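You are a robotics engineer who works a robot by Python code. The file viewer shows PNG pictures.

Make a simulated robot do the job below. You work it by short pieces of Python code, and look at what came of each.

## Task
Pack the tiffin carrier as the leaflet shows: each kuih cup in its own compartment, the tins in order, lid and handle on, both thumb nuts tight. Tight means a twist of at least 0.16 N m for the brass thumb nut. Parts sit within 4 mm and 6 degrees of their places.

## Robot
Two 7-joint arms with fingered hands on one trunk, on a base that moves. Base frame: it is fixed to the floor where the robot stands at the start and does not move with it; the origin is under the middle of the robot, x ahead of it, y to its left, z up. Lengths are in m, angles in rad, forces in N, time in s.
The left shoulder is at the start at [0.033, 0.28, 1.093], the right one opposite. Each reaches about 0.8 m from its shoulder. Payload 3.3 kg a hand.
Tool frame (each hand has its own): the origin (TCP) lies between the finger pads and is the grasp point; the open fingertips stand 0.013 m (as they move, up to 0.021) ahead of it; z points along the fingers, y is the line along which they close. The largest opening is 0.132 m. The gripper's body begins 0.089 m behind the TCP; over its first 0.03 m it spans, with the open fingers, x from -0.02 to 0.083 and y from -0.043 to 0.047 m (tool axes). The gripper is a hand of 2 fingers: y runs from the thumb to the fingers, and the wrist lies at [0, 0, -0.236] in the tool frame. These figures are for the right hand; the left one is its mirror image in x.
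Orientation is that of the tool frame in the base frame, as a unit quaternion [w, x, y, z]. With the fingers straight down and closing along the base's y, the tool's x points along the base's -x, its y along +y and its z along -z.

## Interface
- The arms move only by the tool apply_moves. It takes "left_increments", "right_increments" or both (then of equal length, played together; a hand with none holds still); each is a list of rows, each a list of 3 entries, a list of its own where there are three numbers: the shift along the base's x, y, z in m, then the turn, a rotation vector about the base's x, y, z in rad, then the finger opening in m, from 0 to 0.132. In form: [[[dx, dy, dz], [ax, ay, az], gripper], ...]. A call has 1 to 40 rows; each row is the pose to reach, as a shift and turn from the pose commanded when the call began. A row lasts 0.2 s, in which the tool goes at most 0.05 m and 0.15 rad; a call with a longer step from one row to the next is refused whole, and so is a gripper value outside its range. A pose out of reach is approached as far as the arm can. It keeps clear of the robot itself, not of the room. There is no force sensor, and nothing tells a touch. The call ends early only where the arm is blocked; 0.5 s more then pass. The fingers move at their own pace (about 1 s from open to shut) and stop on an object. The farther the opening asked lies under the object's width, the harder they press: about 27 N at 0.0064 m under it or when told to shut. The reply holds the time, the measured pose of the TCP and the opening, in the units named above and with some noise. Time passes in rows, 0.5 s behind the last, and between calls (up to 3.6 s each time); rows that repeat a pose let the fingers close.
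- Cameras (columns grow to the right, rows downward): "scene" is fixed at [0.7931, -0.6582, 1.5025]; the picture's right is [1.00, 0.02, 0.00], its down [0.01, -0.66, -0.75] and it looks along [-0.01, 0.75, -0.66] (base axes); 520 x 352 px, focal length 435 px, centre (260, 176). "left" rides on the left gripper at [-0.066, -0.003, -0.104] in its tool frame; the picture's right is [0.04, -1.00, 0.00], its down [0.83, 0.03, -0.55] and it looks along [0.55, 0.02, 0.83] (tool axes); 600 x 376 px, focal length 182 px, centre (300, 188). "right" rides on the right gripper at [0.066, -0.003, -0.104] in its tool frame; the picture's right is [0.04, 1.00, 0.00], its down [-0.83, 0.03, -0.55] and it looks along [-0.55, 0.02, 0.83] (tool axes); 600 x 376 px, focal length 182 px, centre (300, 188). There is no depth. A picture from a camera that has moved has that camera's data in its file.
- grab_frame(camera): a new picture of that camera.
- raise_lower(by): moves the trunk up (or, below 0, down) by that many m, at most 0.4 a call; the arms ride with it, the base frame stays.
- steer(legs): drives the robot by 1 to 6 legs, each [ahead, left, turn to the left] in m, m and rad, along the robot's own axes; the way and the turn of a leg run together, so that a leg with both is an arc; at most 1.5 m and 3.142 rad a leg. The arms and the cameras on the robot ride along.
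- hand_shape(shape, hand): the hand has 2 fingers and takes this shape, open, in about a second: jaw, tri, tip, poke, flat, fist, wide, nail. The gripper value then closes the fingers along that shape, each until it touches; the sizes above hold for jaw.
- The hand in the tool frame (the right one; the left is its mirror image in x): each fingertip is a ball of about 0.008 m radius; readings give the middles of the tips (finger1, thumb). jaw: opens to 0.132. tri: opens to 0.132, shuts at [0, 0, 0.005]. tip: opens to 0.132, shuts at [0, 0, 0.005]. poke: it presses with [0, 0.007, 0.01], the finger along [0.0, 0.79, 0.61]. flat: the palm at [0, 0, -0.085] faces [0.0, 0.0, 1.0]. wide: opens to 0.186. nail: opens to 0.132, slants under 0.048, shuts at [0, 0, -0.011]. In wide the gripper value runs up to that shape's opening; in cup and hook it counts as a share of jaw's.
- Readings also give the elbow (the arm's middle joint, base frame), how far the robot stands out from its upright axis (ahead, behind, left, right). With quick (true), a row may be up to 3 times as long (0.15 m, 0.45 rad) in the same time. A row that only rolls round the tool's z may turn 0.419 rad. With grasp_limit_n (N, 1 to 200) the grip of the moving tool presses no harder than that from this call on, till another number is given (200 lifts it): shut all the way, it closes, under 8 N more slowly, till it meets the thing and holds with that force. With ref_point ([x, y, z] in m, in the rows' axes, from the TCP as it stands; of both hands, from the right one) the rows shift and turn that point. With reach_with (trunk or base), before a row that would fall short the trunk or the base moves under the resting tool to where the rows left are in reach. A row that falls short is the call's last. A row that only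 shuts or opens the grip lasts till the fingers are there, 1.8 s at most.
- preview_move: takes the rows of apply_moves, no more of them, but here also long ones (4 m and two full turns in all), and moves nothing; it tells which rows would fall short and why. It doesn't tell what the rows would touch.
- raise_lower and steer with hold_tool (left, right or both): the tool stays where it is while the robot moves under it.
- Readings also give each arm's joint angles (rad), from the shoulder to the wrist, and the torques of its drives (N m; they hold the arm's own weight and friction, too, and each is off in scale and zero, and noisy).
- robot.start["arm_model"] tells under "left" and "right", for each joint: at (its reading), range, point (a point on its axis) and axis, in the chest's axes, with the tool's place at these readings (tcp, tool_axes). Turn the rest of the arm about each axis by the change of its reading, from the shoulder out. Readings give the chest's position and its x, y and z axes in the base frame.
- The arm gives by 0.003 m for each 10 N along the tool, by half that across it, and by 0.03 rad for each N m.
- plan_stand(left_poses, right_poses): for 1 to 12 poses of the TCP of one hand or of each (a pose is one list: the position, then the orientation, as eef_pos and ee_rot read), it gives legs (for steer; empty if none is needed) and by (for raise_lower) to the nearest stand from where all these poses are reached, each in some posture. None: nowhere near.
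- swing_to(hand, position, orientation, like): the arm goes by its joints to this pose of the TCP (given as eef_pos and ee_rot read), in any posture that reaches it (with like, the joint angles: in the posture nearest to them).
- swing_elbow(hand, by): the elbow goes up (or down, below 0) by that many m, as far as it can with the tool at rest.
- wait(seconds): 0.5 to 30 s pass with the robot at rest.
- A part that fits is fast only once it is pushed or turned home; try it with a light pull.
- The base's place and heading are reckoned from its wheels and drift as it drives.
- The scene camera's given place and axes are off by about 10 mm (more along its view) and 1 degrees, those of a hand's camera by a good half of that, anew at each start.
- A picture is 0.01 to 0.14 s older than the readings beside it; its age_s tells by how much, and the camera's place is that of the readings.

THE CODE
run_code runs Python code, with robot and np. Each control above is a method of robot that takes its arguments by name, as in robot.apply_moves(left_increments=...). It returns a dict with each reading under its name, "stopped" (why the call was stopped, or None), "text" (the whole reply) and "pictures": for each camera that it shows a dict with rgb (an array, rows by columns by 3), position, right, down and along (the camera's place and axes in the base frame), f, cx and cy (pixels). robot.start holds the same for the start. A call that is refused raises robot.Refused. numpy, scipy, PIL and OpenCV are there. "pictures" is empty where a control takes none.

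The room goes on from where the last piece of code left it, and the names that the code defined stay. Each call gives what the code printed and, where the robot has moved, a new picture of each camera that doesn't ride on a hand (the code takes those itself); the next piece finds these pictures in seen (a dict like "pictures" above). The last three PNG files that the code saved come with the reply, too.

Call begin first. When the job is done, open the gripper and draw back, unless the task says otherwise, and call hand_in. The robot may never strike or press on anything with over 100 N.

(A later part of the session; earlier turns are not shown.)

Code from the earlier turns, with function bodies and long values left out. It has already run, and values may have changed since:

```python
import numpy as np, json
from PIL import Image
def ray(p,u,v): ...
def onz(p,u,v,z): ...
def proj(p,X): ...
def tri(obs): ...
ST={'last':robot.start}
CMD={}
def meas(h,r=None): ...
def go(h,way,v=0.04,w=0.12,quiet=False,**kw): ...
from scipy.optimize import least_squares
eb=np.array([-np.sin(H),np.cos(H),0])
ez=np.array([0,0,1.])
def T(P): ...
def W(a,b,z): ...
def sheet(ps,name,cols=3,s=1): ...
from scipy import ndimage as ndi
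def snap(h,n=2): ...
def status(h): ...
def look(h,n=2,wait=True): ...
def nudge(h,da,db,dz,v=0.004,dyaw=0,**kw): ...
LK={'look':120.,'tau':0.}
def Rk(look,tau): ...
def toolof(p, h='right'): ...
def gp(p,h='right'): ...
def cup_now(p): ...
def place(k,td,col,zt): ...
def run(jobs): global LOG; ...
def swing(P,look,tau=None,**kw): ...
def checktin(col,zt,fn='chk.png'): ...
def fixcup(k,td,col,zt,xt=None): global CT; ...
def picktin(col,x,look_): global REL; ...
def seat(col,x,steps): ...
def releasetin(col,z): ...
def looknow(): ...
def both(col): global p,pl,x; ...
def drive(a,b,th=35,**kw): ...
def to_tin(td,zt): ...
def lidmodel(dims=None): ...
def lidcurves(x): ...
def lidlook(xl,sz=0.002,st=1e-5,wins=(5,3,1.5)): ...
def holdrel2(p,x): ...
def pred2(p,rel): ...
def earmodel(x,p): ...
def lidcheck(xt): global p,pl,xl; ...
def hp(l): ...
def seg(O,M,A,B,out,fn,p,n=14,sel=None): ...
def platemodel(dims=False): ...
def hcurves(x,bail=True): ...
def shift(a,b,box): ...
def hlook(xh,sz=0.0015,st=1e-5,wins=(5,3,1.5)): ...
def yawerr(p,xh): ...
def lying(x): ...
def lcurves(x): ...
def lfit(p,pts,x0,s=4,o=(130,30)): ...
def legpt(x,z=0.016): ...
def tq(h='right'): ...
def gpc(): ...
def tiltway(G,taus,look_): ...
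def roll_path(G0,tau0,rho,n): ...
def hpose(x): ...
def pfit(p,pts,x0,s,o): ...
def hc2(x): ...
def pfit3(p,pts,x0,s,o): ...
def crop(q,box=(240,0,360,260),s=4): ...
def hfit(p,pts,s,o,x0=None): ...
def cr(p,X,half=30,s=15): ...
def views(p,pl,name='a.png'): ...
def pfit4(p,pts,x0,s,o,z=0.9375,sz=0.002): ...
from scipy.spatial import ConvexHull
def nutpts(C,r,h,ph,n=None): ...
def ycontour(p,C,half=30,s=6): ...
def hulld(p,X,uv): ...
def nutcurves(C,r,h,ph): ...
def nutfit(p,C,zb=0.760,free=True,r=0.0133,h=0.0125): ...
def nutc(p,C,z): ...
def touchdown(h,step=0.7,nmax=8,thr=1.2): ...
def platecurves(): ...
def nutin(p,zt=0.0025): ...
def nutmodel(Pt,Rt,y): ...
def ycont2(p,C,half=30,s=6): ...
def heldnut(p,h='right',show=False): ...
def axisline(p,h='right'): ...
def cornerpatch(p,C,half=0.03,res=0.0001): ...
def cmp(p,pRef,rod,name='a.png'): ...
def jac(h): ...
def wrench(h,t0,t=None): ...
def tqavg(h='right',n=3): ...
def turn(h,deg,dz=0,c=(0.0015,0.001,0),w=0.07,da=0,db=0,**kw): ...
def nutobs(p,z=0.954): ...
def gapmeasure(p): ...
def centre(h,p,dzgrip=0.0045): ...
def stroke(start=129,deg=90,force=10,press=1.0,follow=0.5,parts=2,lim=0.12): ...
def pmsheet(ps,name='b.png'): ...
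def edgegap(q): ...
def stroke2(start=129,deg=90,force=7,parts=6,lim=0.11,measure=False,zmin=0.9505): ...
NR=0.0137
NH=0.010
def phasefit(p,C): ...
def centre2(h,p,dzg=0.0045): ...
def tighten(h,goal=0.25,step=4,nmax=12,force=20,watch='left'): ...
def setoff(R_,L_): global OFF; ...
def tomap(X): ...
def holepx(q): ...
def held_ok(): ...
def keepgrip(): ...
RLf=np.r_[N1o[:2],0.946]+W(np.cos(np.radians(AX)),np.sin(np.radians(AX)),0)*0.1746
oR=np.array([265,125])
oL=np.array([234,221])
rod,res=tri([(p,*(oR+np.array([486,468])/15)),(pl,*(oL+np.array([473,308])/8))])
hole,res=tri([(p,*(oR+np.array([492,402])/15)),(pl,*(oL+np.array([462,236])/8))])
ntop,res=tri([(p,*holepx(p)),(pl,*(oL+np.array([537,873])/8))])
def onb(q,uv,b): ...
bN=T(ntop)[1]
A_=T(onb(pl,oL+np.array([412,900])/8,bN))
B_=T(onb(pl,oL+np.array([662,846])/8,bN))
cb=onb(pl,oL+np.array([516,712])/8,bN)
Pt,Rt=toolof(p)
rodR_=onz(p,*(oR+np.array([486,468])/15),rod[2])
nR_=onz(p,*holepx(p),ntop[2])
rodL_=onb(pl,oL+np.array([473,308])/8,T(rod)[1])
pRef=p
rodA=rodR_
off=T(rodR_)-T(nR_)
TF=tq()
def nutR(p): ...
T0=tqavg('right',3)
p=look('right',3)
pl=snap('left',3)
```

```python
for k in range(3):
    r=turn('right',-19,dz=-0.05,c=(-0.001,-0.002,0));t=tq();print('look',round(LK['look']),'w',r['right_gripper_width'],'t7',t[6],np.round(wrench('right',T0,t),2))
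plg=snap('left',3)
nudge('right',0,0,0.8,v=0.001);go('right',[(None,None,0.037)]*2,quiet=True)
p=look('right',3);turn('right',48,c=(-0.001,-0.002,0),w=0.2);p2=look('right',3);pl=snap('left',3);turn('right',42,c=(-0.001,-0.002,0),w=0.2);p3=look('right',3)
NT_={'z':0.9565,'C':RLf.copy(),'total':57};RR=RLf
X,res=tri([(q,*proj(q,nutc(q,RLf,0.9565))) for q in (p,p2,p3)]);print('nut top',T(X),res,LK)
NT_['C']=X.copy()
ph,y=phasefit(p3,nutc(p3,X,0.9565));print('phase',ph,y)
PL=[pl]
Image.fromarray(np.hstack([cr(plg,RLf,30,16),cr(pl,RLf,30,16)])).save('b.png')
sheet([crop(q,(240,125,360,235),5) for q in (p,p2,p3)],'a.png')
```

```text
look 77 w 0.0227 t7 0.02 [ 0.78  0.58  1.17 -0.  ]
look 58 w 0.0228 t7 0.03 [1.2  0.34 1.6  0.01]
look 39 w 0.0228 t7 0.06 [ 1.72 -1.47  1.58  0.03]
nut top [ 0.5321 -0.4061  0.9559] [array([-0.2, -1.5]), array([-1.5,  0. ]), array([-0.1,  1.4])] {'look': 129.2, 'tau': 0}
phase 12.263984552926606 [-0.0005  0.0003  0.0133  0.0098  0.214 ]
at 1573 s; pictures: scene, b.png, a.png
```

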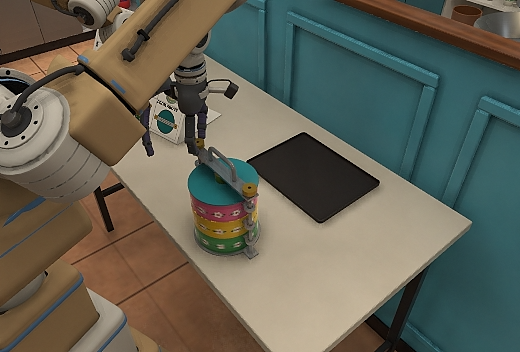

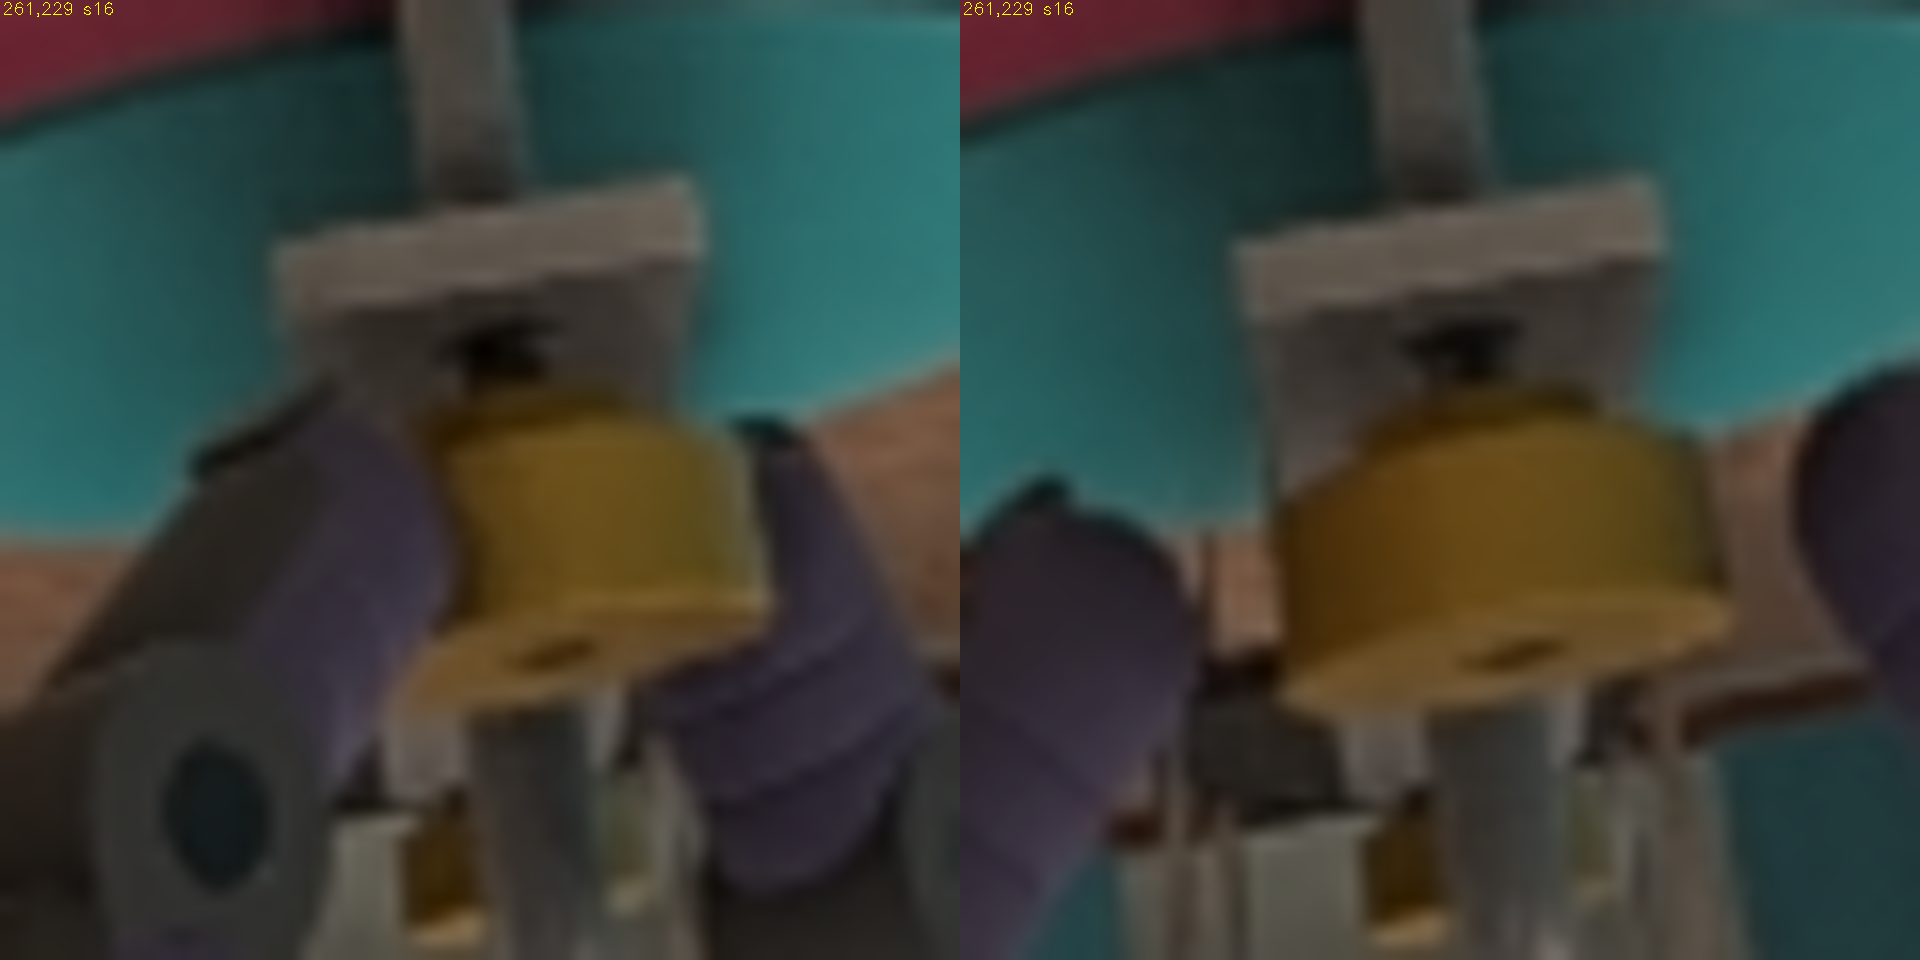

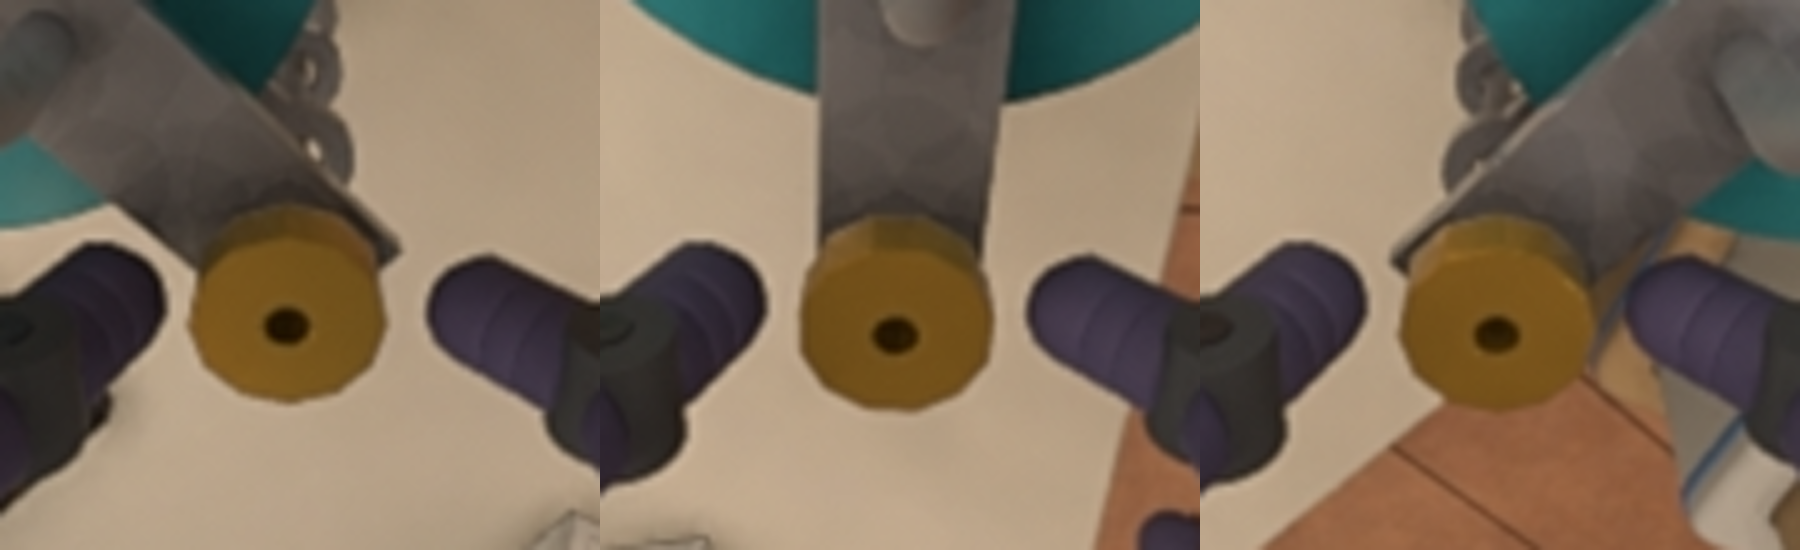

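```python
def centre(h,p,dzgrip=0.0045):
    N=nutc(p,NT_['C'],NT_['z']);G=gp(p,h);d=N-ez*dzgrip-G;d[2]*=0.6
    return d,N
def lefttop(q):
    # height of the nut's hole in the left picture
    im=np.asarray(q['rgb']).astype(float).mean(2);u0,v0=proj(q,np.r_[NT_['C'][:2],NT_['z']]);best=None
    g=ndi.gaussian_filter(im,(0.6,1.5))-ndi.gaussian_filter(im,(1.6,2.5));U,V=np.meshgrid(np.arange(-3,3.01,0.1)+295.4,np.arange(-2.2,2.21,0.05)+lefttop.v)
    val=ndi.map_coordinates(g,[V-0.5,U-0.5],order=3);i=np.unravel_index(val.argmin(),val.shape);lefttop.v=V[i]
    return round(U[i],2),round(V[i],2),round(float(onb(q,(U[i],V[i]),T(NT_['C'])[1])[2]),4)
lefttop.v=229+655/16
print(lefttop(PL[0]))
NT_['z']=0.9562
for k in range(4):
    hit,pa,pg=stroke2(parts=3,zmin=0.949)
    if hit: break
    PL.append(snap('left',2));print('   ',lefttop(PL[-1]))
sheet([cr(q,RLf,30,10) for q in (PL[0],PL[-1])]+[crop(pg,(240,125,360,245),5)],'a.png')
```

```text
(np.float64(296.0), np.float64(269.94), 0.9563)
147.0 d [-0.7  1.  -0.3] w 0.0259 0.0254 t7 [0.05 0.01 0.06] Fmax [1.1 1.5 2.3] 
    (np.float64(296.3), np.float64(269.59), 0.956)
237.0 d [0.5 0.7 0. ] w 0.0231 0.0217 t7 [0.   0.02 0.07] Fmax [2.4 1.2 2.1] 
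    (np.float64(295.6), np.float64(269.49), 0.9558)
327.0 d [-0.8  0.  -0.5] w 0.0223 0.0226 t7 [0.1  0.01 0.07] Fmax [1.5 1.2 2.9] 
    (np.float64(295.6), np.float64(269.34), 0.9557)
417.0 d [ 0.6  0.8 -0.6] w 0.0211 0.0214 t7 [0.06 0.03 0.06] Fmax [1.9 0.9 1.3] 
    (np.float64(296.2), np.float64(268.69), 0.9552)
at 1618 s; pictures: scene, a.png
```

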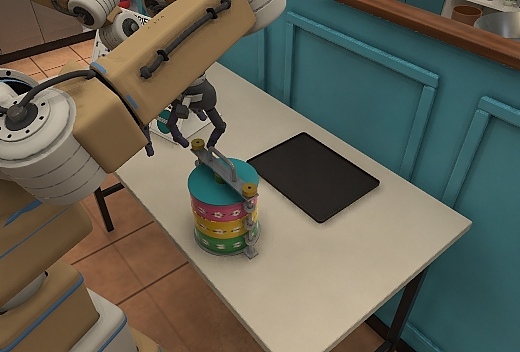

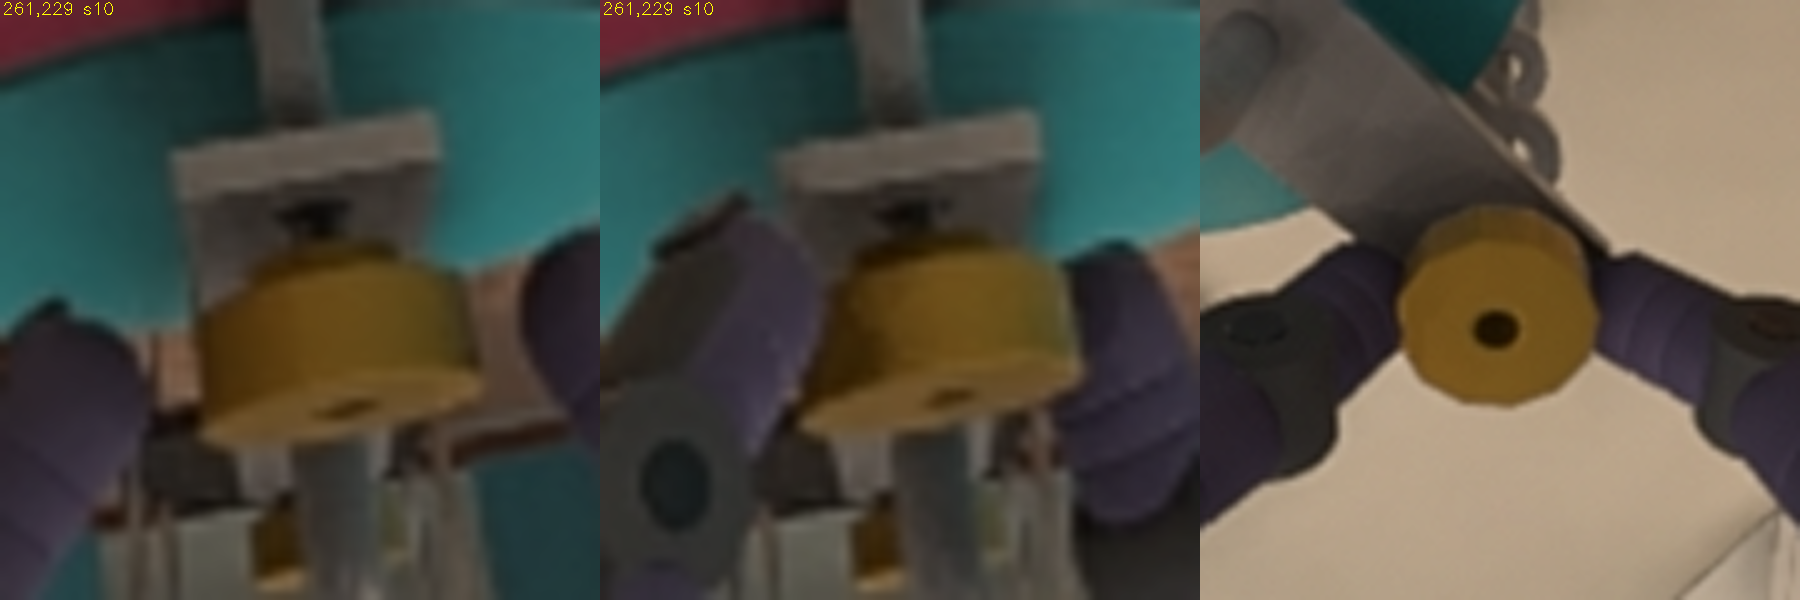

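```python
for k in range(16):
    hit,pa,pg=stroke2(parts=3 if NT_['total']<1100 else 6,zmin=0.949)
    if hit: break
    PL.append(snap('left',2));print('   ',lefttop(PL[-1]))
pl=snap('left',3)
sheet([cr(q,RLf,30,10) for q in (PL[0],pl)]+[crop(pg,(240,125,360,245),5)],'a.png');print(LK)
```

```text
507.0 d [-0.1 -0.7  0.7] w 0.0199 0.0192 t7 [0.05 0.06 0.07] Fmax [0.9 2.4 3.1] 
    (np.float64(296.0), np.float64(268.54), 0.955)
597.0 d [-0.8  0.6 -0.6] w 0.023 0.0231 t7 [0.03 0.04 0.07] Fmax [2.6 0.4 1.9] 
    (np.float64(295.5), np.float64(268.49), 0.9549)
687.0 d [ 1.1 -0.7  1.2] w 0.0218 0.0219 t7 [0.09 0.05 0.05] Fmax [1.2 0.8 1.3] 
    (np.float64(296.0), np.float64(267.94), 0.9546)
777.0 d [-0.7  0.2 -0.8] w 0.0231 0.0224 t7 [ 0.06 -0.02  0.04] Fmax [1.2 1.6 3. ] 
    (np.float64(296.0), np.float64(267.64), 0.9542)
867.0 d [-0.1  0.8  0.2] w 0.0215 0.0213 t7 [0.06 0.07 0.06] Fmax [3.3 1.2 2.1] 
    (np.float64(295.7), np.float64(267.49), 0.954)
957.0 d [ 0.9 -0.2  0.5] w 0.0213 0.0219 t7 [0.07 0.08 0.07] Fmax [0.3 1.3 3.3] 
    (np.float64(295.2), np.float64(267.44), 0.9539)
1047.0 d [-0.7  0.2 -0.1] w 0.0226 0.0225 t7 [0.08 0.05 0.03] Fmax [1.7 0.8 2.6] 
    (np.float64(295.6), np.float64(267.09), 0.9537)
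1137.0 d [ 1.1 -0.8  0.2] w 0.0219 0.0212 t7 [0.04 0.06 0.04] Fmax [2.4 2.1 1.8] 
    (np.float64(295.8), np.float64(266.54), 0.9533)
1227.0 d [-0.7 -0.2  0.2] w 0.0227 0.0228 t7 [0.03 0.06 0.05 0.07 0.04 0.04] Fmax [0.4 1.4 2.6] 
    (np.float64(295.4), np.float64(266.49), 0.9531)
1317.0 d [0.1 0.  0. ] w 0.0215 0.0216 t7 [0.05 0.04 0.02 0.03 0.05 0.08] Fmax [1.4 1.5 2.5] 
    (np.float64(295.2), np.float64(266.39), 0.953)
1407.0 d [-0.  -0.6  0.4] w 0.0223 0.0207 t7 [0.08 0.04 0.07 0.03 0.05 0.04] Fmax [1.6 2.1 2.8] 
    (np.float64(295.7), np.float64(265.74), 0.9525)
1497.0 d [-0.1  1.2 -0.5] w 0.0226 0.0222 t7 [0.05 0.05 0.11 0.08 0.   0.09] Fmax [3.1 4.3 3.3] 
    (np.float64(295.0), np.float64(265.74), 0.9524)
1527.0 d [-1.1  0.8 -1.5] w 0.0224 0.0215 t7 [0.1  0.17] Fmax [2.1 7.1 0.2] HIT
{'look': 99.0, 'tau': 0}
at 1778 s; pictures: scene, a.png
```

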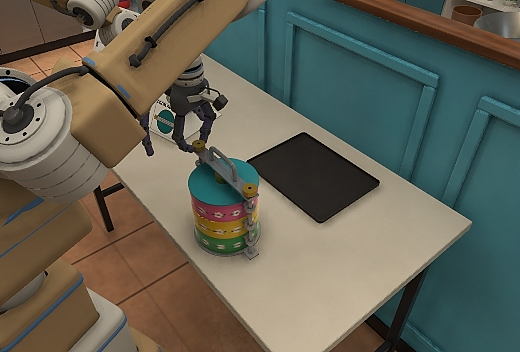

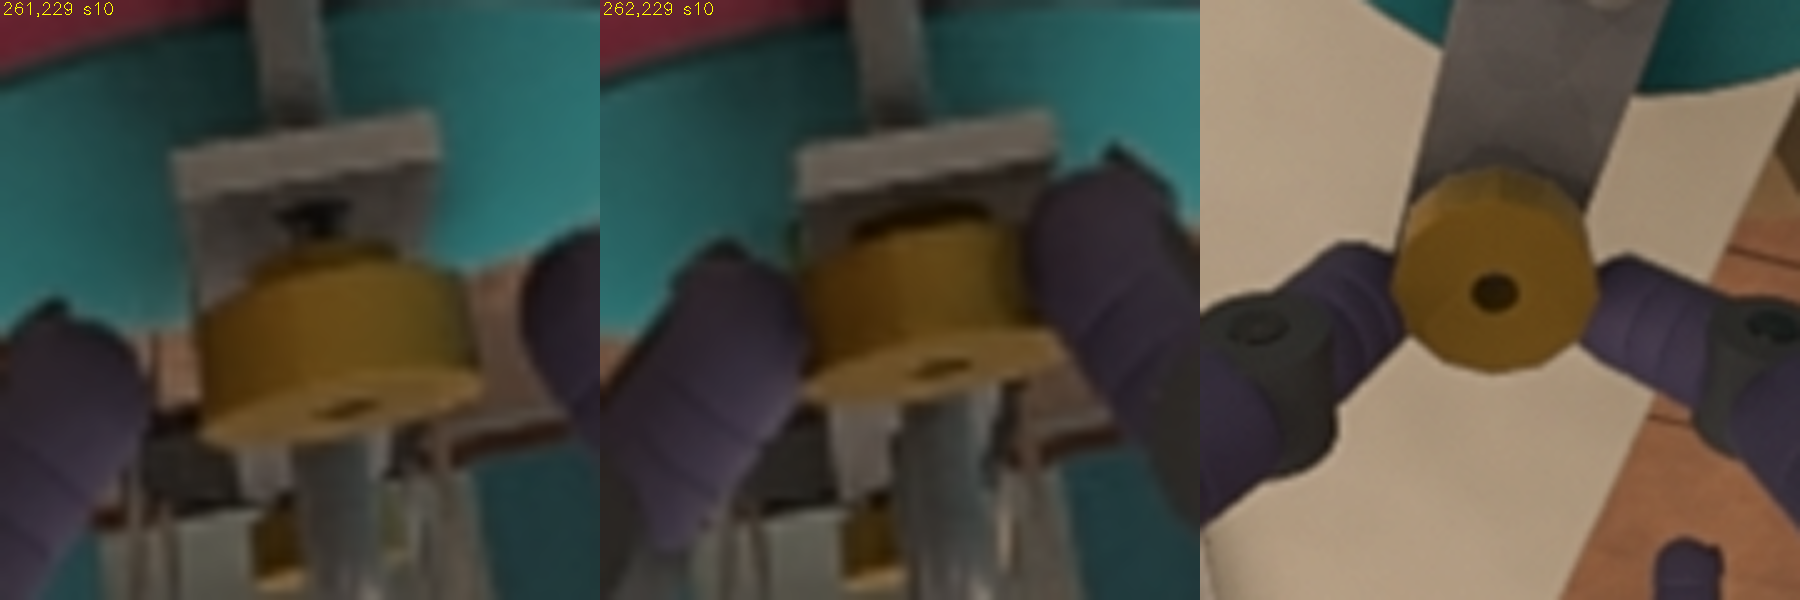

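```python
print('cmd',T(CMD['right'][0]),'meas',T(meas('right')[0]),tq());status('right');print(ST['last']['chest position'],ST['last']['right_fingertips'])
go('right',[(None,None,0.038)]*2,quiet=True)
p=look('right',3);pl=snap('left',3);print('meas',T(meas('right')[0]),tq(),'nut',T(nutc(p,NT_['C'],0.952)),'C',T(NT_['C']))
sheet([cr(q,RLf,30,10) for q in (PL[-1],pl)]+[crop(p,(240,125,360,245),5)],'a.png')
sheet([crop(q,(220,110,360,310),4) for q in (PL[0],PL[-1],pl)],'b.png')
sheet([crop(q,(240,125,360,245),5) for q in (pa,pg,p)],'c.png')
```

```text
cmd [ 0.5328 -0.4041  0.9508] meas [ 0.5322 -0.4007  0.9524] [12.18  1.55  1.59 -0.81 -1.95  0.52  0.15]
right tcp [ 0.5322 -0.4007  0.9524] elbow [ 0.4854 -0.5909  1.3371] q [2.012, 0.236, -2.101, 1.763, -1.073, 0.316, 0.051] w 0.0219
[0.3264, -0.1913, 1.2311] [[0.0002, 0.0174, 0.0047], [0.0004, -0.0195, 0.0047]]
meas [ 0.5314 -0.4052  0.9527] [12.79  0.22  4.05 -1.59  0.03  0.03  0.03] nut [ 0.5342 -0.4065  0.952 ] C [ 0.5321 -0.4061  0.9559]
at 1780 s; pictures: scene, a.png, b.png, c.png
```

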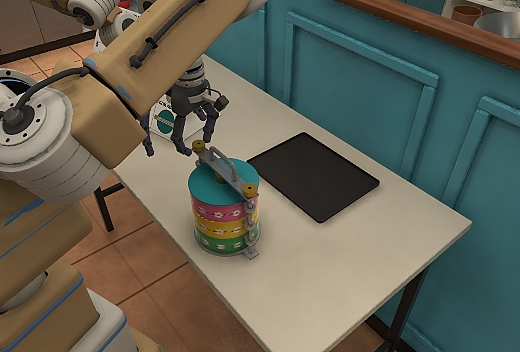

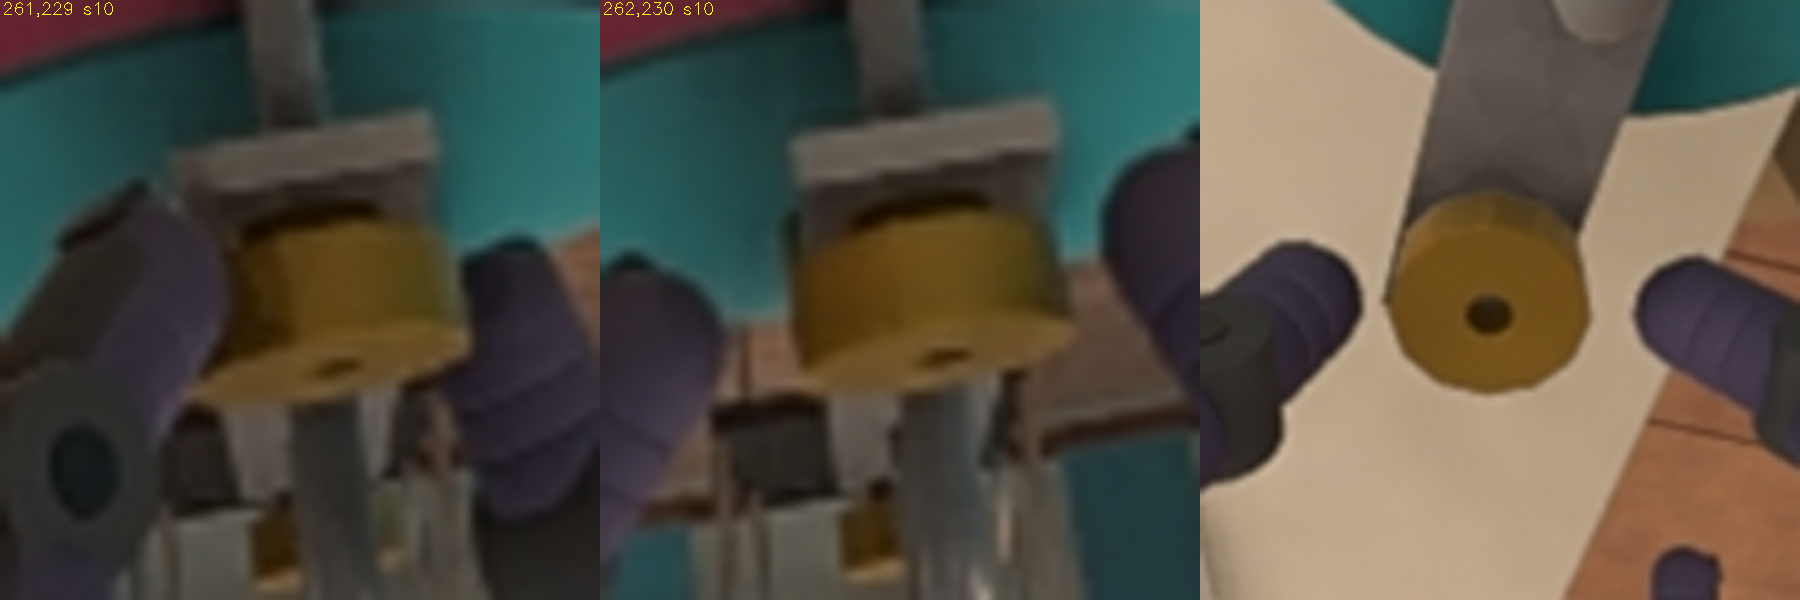

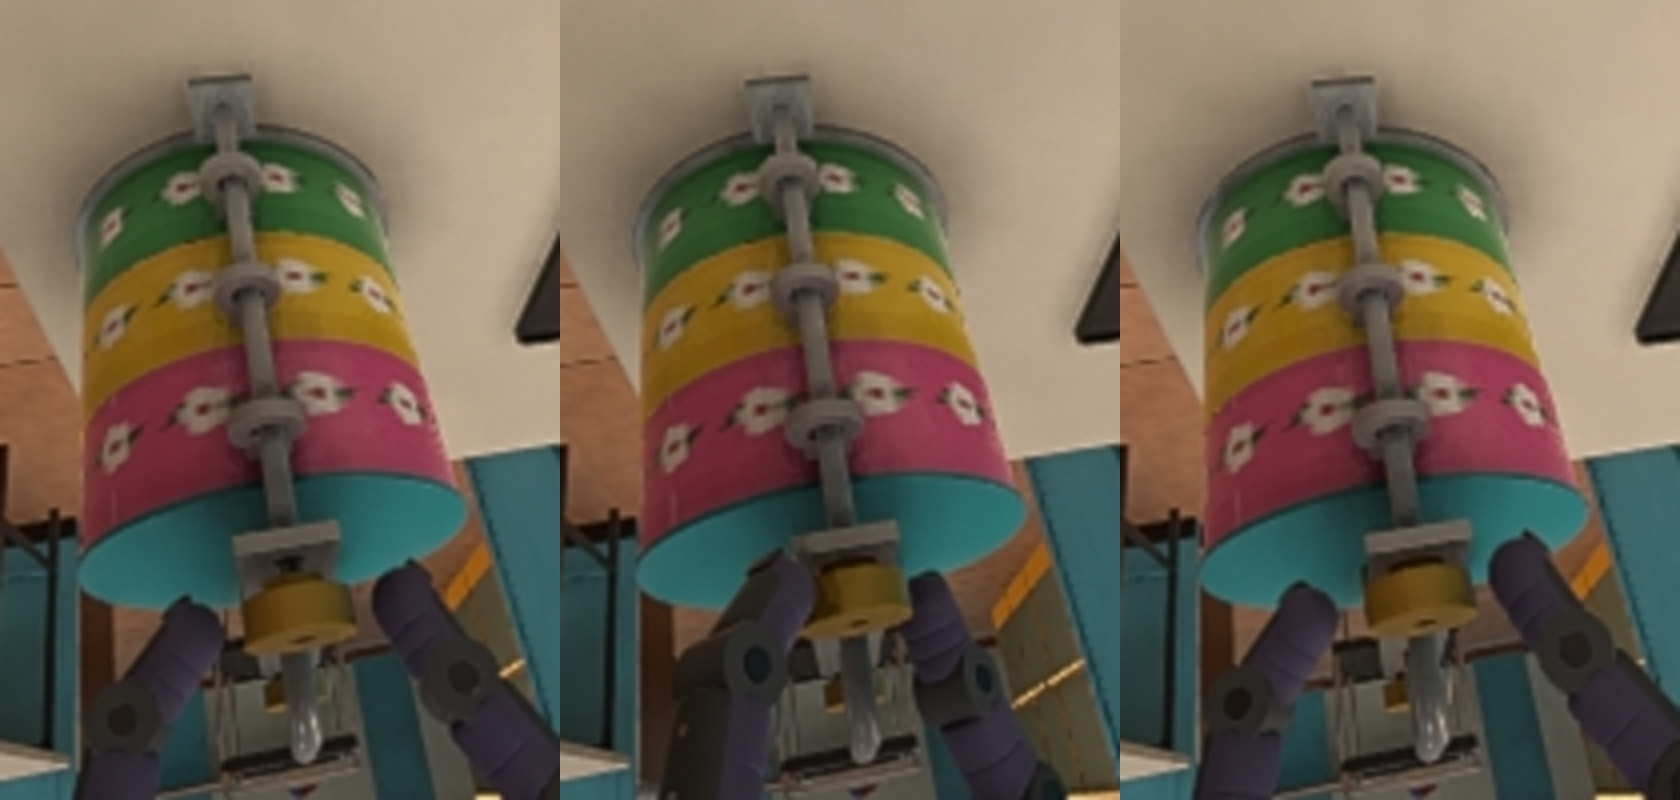

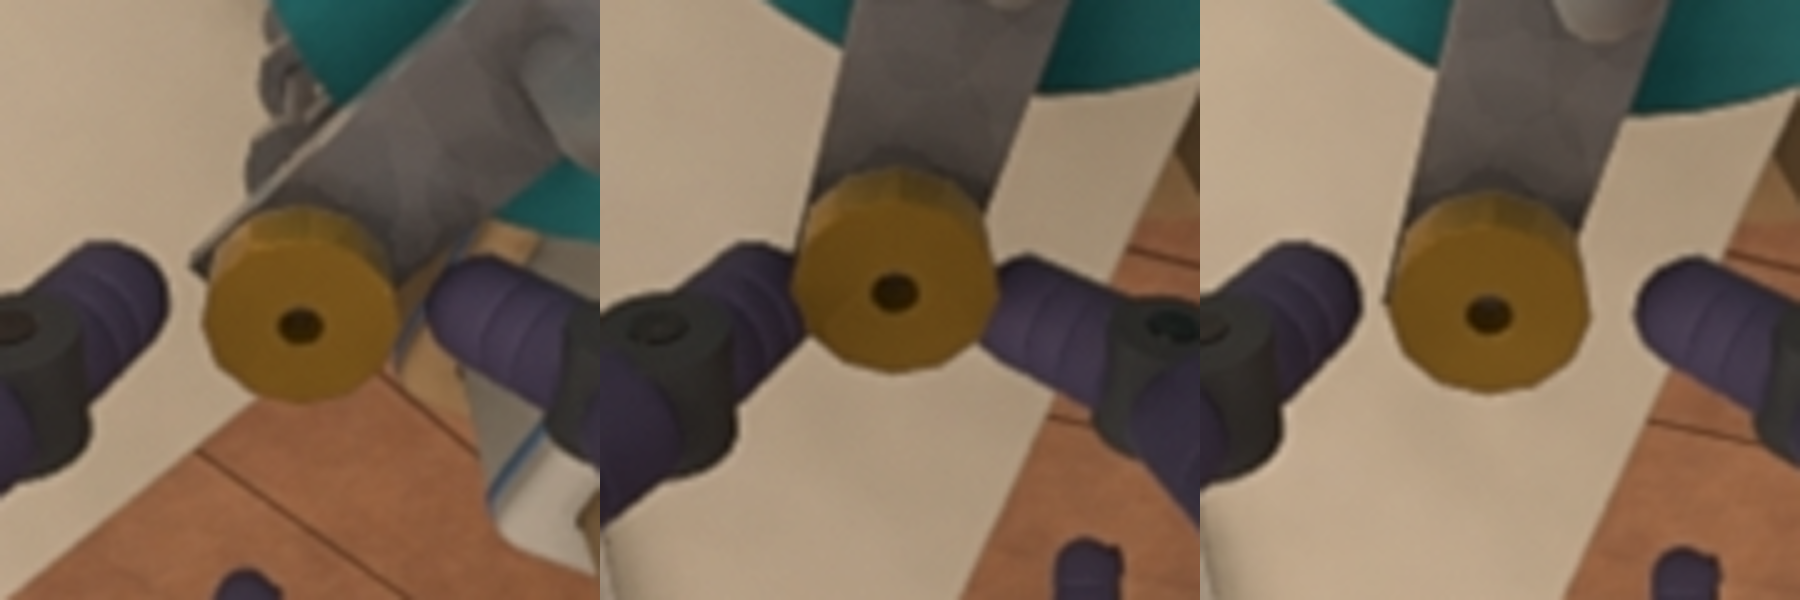

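```python
NT_['z']=0.952;N=nutc(p,NT_['C'],0.952);NT_['C']=N.copy();ph,y=phasefit(p,N);print('phase',ph,y)
lk=(ph+15-10)%30+100;print(lk)
d,N=centre2('right',p);print(T(d))
go('right',[(CMD['right'][0]+d,Rk(lk,0),0.036)],v=0.002,quiet=True);LK['look']=lk
for i in range(2):
    p=look('right',3);d,N=centre2('right',p);print(T(d),proj(p,N))
    if np.linalg.norm(d[:2])<0.0008 and abs(d[2])<0.0012: break
    go('right',[(CMD['right'][0]+d*0.8,None,None)],v=0.002,quiet=True)
def tighten(h,goal=0.25,step=4,nmax=12,force=20):
    t0=tqavg(h,5);print('free',np.round(t0,2))
    go(h,[(None,None,0.032)],quiet=True);go(h,[(None,None,0.012)]*3,quiet=True,grasp_limit_n=force)
    t=tqavg(h,2);print('gripped w',ST['last'][h+'_gripper_width'],np.round(wrench(h,t0,t),2));tot=0;ims=[snap(h,2)]
    for k in range(nmax):
        turn(h,-step,c=(0,0,0),w=0.035);tot+=step;t=(tq(h)+3*tqavg(h,3))/4;m=abs(t[6]-t0[6]);wv=wrench(h,t0,t)
        print('  turned',tot,'twist %.3f'%m,'w',ST['last'][h+'_gripper_width'],np.round(wv,2))
        if m>goal or np.hypot(*wv[:2])>6: break
    ims.append(snap(h,2));return t0,ims
t0,ims=tighten('right',goal=0.24,nmax=10)
pl2=snap('left',3);sheet([crop(q,(220,110,360,310),4) for q in (pl,pl2)],'b.png',cols=2)
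sheet([crop(q,(240,125,360,235),7) for q in ims],'a.png',cols=2)
```

```text
phase 8.0660352536409 [-0.0001 -0.0002  0.0134  0.0095  0.1408]
113.0660352536409
[ 0.0016 -0.0018  0.0009]
[-0.0003 -0.0004  0.0007] [300.2923 190.4736]
free [12.67  0.24  3.84 -1.66  0.01 -0.    0.01]
gripped w 0.0245 [-0.61  0.36 -1.03 -0.02]
  turned 4 twist 0.007 w 0.0245 [-0.01  0.9  -1.74 -0.01]
  turned 8 twist 0.011 w 0.0231 [-0.16  0.5  -1.3   0.01]
  turned 12 twist 0.041 w 0.0232 [-0.28  0.15 -2.2   0.04]
  turned 16 twist 0.101 w 0.0232 [-0.35  0.11 -2.36  0.1 ]
  turned 20 twist 0.128 w 0.023 [-1.75 -0.59 -2.2   0.13]
  turned 24 twist 0.151 w 0.023 [ 0.24  0.33 -2.25  0.15]
  turned 28 twist 0.190 w 0.0225 [ 1.8  -0.66 -2.    0.19]
  turned 32 twist 0.198 w 0.0224 [-1.49 -1.21 -1.79  0.2 ]
  turned 36 twist 0.230 w 0.0224 [-0.38  0.22 -1.98  0.23]
  turned 40 twist 0.268 w 0.0225 [ 0.86  0.27 -2.18  0.27]
at 1809 s; pictures: scene, b.png, a.png
```

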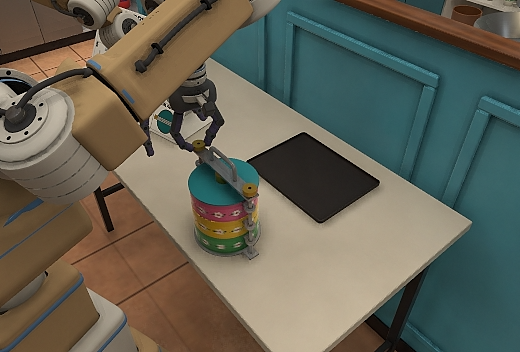

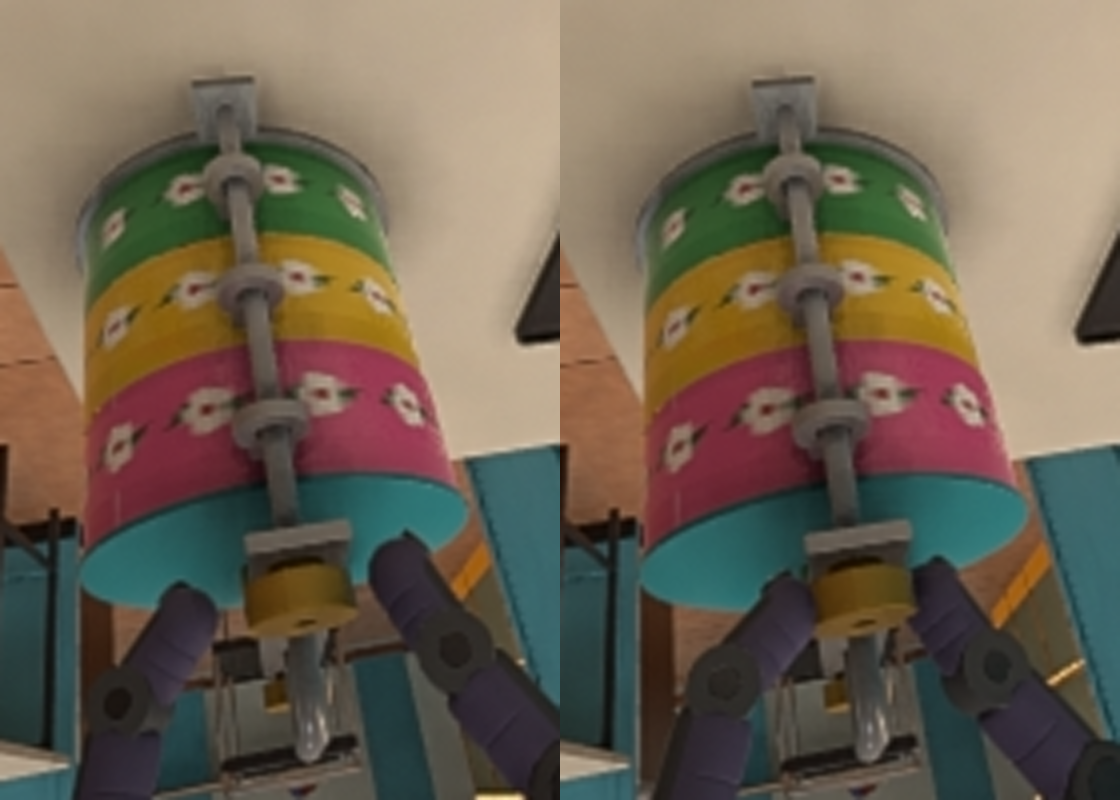

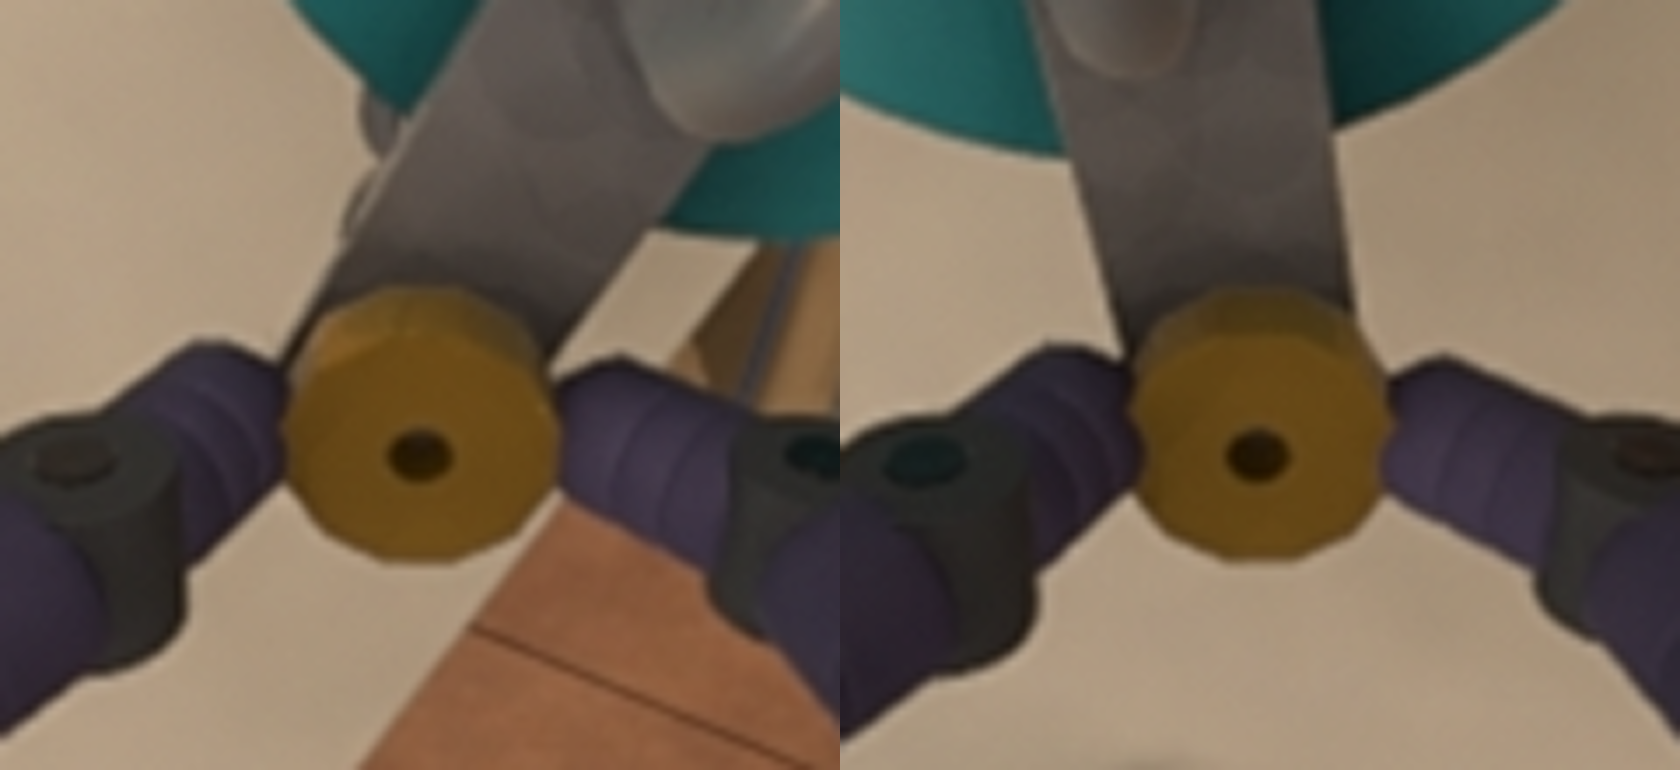

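```python
t=tqavg('right',5);go('right',[(None,None,0.038)]*2,quiet=True);t1=tqavg('right',5);print('held twist',t[6]-t1[6])
def phase_at(lk=None,n=2):
    out=[]
    for i in range(n):
        p=look('right',4);N=nutc(p,NT_['C'],NT_['z']);ph,y=phasefit(p,N);out.append(ph)
    return p,out
def regrip_check(goal,lk0=100):
    turn('right',lk0-LK['look'],c=(0,0,0),w=0.15)
    p,ph0=phase_at();ph=ph0[0];lk=(ph+15-0)%30+90
    d,N=centre2('right',p);go('right',[(CMD['right'][0]+d,Rk(lk,0),0.036)],v=0.002,quiet=True);LK['look']=lk
    for i in range(3):
        p=look('right',3);d,N=centre2('right',p)
        if np.linalg.norm(d[:2])<0.0008 and abs(d[2])<0.0012: break
        go('right',[(CMD['right'][0]+d*0.8,None,None)],v=0.002,quiet=True)
    print('look',lk,'off',T(d))
    t0,ims=tighten('right',goal=goal,step=3,nmax=10)
    t=tqavg('right',4);go('right',[(None,None,0.038)]*2,quiet=True);t1=tqavg('right',4);print('held twist',t[6]-t1[6])
    turn('right',lk0-LK['look'],c=(0,0,0),w=0.15);p,ph1=phase_at();print('phase before',np.round(ph0,1),'after',np.round(ph1,1));return ims
ims=regrip_check(0.19)
sheet([crop(q,(240,125,360,235),7) for q in ims],'a.png',cols=2)
```

```text
held twist 0.262
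look 106.1739680062927 off [ 0.     -0.      0.0004]
free [12.79  0.23  3.93 -1.58  0.01 -0.01  0.01]
gripped w 0.0238 [ 0.14 -0.76 -0.66 -0.01]
  turned 3 twist 0.008 w 0.0234 [ 2.05 -1.07 -1.45  0.01]
  turned 6 twist 0.052 w 0.0233 [ 0.06 -1.65 -1.63 -0.05]
  turned 9 twist 0.006 w 0.0232 [-0.48  0.46 -2.19  0.01]
  turned 12 twist 0.026 w 0.0225 [-2.21 -0.92 -3.53  0.03]
  turned 15 twist 0.046 w 0.0226 [-2.04 -0.75 -2.66  0.05]
  turned 18 twist 0.104 w 0.0225 [-0.36  0.24 -1.79  0.1 ]
  turned 21 twist 0.136 w 0.0224 [-0.35  0.26 -1.8   0.14]
  turned 24 twist 0.156 w 0.0222 [-0.61  0.23 -1.84  0.16]
  turned 27 twist 0.203 w 0.0222 [-1.09  0.3  -2.1   0.2 ]
held twist 0.18
phase before [1.2 1.8] after [1.4 1.1]
at 1853 s; pictures: scene, a.png
```

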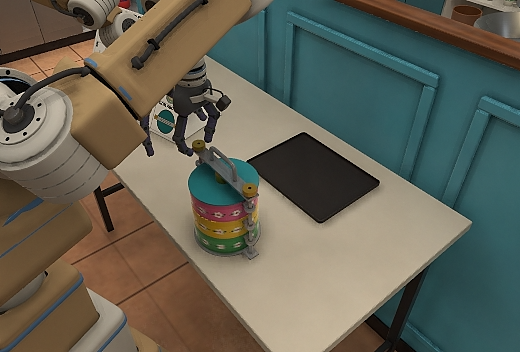

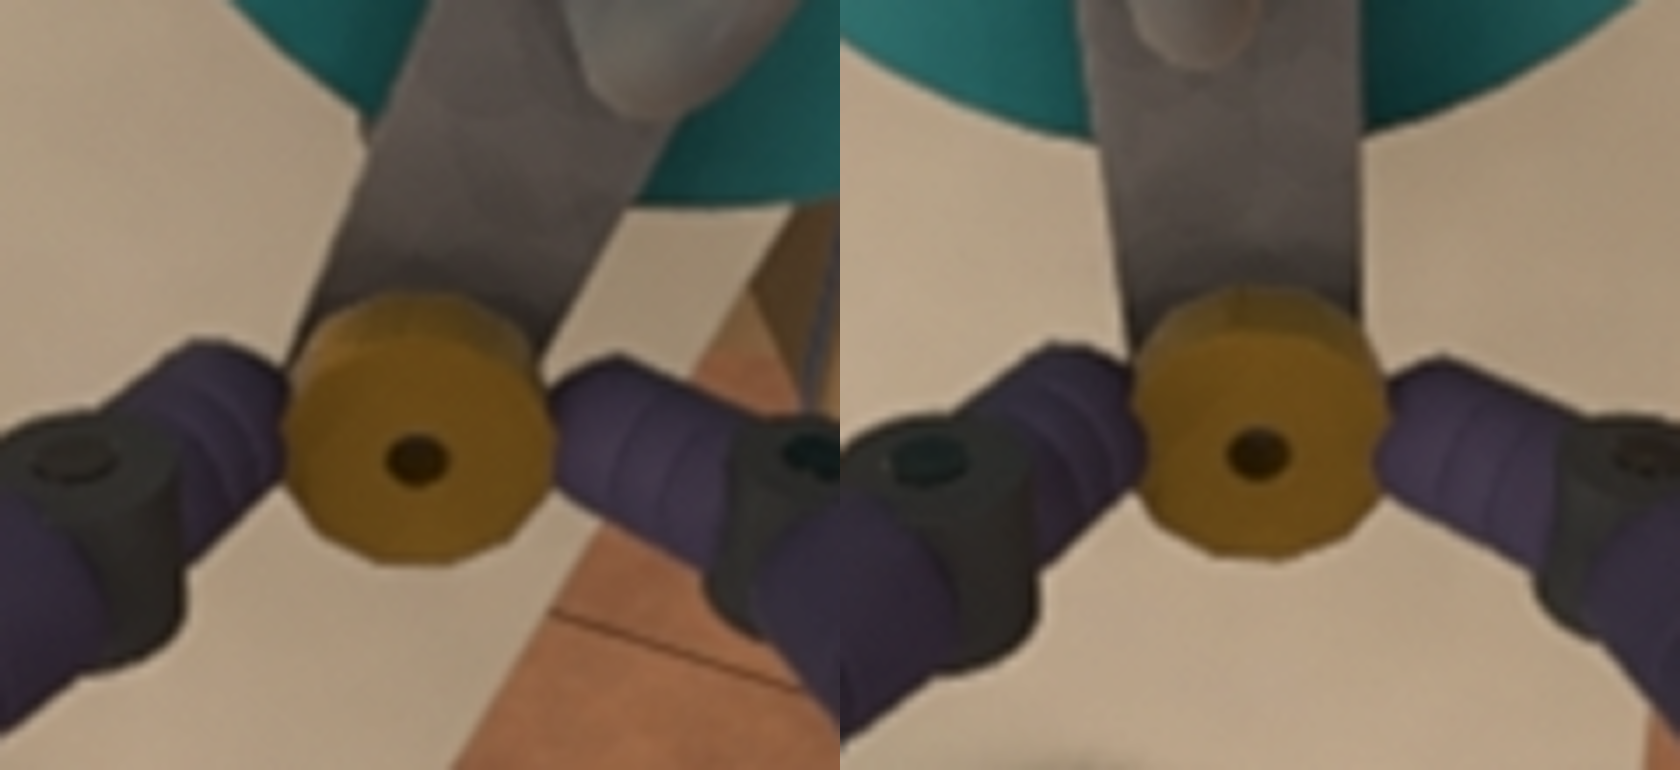

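```python
def gphase(p):
    # phase from the parts of the outline that the fingers leave free
    N=nutc(p,NT_['C'],NT_['z']);f=ycont2(p,N);X=nutpts(N,NR,NH,0);Hh=ConvexHull(proj(p,X));cen=proj(p,X).mean(0);e=Hh.equations;pts=[]
    for th in np.radians(np.r_[np.arange(35,146,2),np.arange(215,326,2)]):
        d=np.array([np.cos(th),np.sin(th)]);tt=-(e[:,:2]@cen+e[:,2])/(e[:,:2]@d+1e-12);t0=tt[tt>0].min()
        s=t0+np.arange(-3,3.01,0.1);pr=ndi.map_coordinates(f,[(cen[1]+s*d[1])-0.5,(cen[0]+s*d[0])-0.5],order=3);g=-np.gradient(pr);j=np.argmax(g)
        if 2<j<len(s)-3 and g[j]>0.004: pts.append(cen+s[j]*d)
    pts=np.array(pts);best=[]
    for ph in np.radians([0,10,20]):
        so=least_squares(lambda y:hulld(p,nutpts(N+W(y[0],y[1],0),y[2],y[3],y[4]),pts),[0,0,NR,NH,ph],x_scale=[1e-3]*4+[0.1],loss='cauchy',f_scale=0.2);best.append((so.cost,so.x))
    return np.degrees(min(best,key=lambda b:b[0])[1][4])%30
def setup(lk0=100):
    turn('right',lk0-LK['look'],c=(0,0,0),w=0.15)
    p,ph0=phase_at();ph=ph0[0];lk=(ph+15-0)%30+90
    d,N=centre2('right',p);go('right',[(CMD['right'][0]+d,Rk(lk,0),0.036)],v=0.002,quiet=True);LK['look']=lk
    for i in range(3):
        p=look('right',3);d,N=centre2('right',p)
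        if np.linalg.norm(d[:2])<0.0008 and abs(d[2])<0.0012: break
        go('right',[(CMD['right'][0]+d*0.8,None,None)],v=0.002,quiet=True)
    print('phase',np.round(ph0,1),'look',round(lk,1),'off',T(d),'gphase',round(gphase(p),1));return p
def loadtest(goal,step=3,nmax=10,force=20,settle=4,g=0.012):
    h='right';t0=tqavg(h,5)
    go(h,[(None,None,0.032)],quiet=True);go(h,[(None,None,g)]*3,quiet=True,grasp_limit_n=force)
    ims=[]
    for i in range(settle):
        t=tqavg(h,2);q=snap(h,3);print(' hold w',ST['last'][h+'_gripper_width'],'twist %.3f'%(t[6]-t0[6]),'phase %.1f'%gphase(q))
    ims.append(q);tot=0
    for k in range(nmax):
        turn(h,-step,c=(0,0,0),w=0.035);tot+=step;t=(tq(h)+3*tqavg(h,3))/4;m=t[6]-t0[6];wv=wrench(h,t0,t);q=snap(h,3);ims.append(q)
        print('  turned',tot,'twist %.3f'%m,'w',ST['last'][h+'_gripper_width'],np.round(wv[:3],1),'phase %.1f'%gphase(q),np.round(ST['last']['right_fingertips'],4).tolist())
        if m>goal or np.hypot(*wv[:2])>6: break
    return t0,ims
setup()
t0,ims=loadtest(0.19)
go('right',[(None,None,0.038)]*2,quiet=True);q=look('right',3);print('released phase %.1f'%gphase(q));ims.append(q)
sheet([crop(q,(270,160,330,215),8) for q in ims],'a.png',cols=4)
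```

```text
phase [1.  1.1] look 106.0 off [-0.0003  0.0006 -0.0005] gphase 0.9
 hold w 0.0236 twist -0.013 phase 2.4
 hold w 0.0236 twist 0.007 phase 1.6
 hold w 0.0236 twist -0.008 phase 2.6
 hold w 0.0236 twist -0.018 phase 1.7
  turned 3 twist 0.027 w 0.0235 [ 1.5  3.  -2.3] phase 1.0 [[-0.0001, 0.0193, 0.0041], [0.0007, -0.0191, 0.0042]]
  turned 6 twist 0.035 w 0.0235 [ 1.8  2.6 -2.2] phase 0.5 [[-0.0003, 0.0187, 0.0042], [0.0007, -0.0191, 0.0042]]
  turned 9 twist 0.002 w 0.0223 [ 1.   1.3 -1. ] phase 1.0 [[-0.0013, 0.0186, 0.0042], [0.0, -0.0187, 0.0054]]
  turned 12 twist 0.032 w 0.0222 [-0.7 -0.7  0. ] phase 1.0 [[-0.0013, 0.0186, 0.0042], [0.0, -0.0187, 0.0054]]
  turned 15 twist 0.057 w 0.0221 [-0.5  0.6 -2. ] phase 1.2 [[-0.0013, 0.0186, 0.0042], [0.0, -0.018, 0.0046]]
  turned 18 twist 0.092 w 0.0222 [ 0.9  0.1 -1.8] phase 29.9 [[0.0003, 0.0179, 0.0042], [0.0, -0.018, 0.0046]]
  turned 21 twist 0.130 w 0.0221 [-0.2  0.4 -2. ] phase 1.1 [[0.0003, 0.0179, 0.0042], [0.0, -0.018, 0.0046]]
  turned 24 twist 0.145 w 0.0222 [ 0.2  0.1 -1.8] phase 1.9 [[0.0003, 0.0179, 0.0042], [0.0, -0.018, 0.0046]]
  turned 27 twist 0.204 w 0.0222 [ 0.4  0.4 -2. ] phase 1.6 [[0.0003, 0.0179, 0.0042], [0.0, -0.018, 0.0046]]
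released phase 1.7
at 1886 s; pictures: scene, a.png
```

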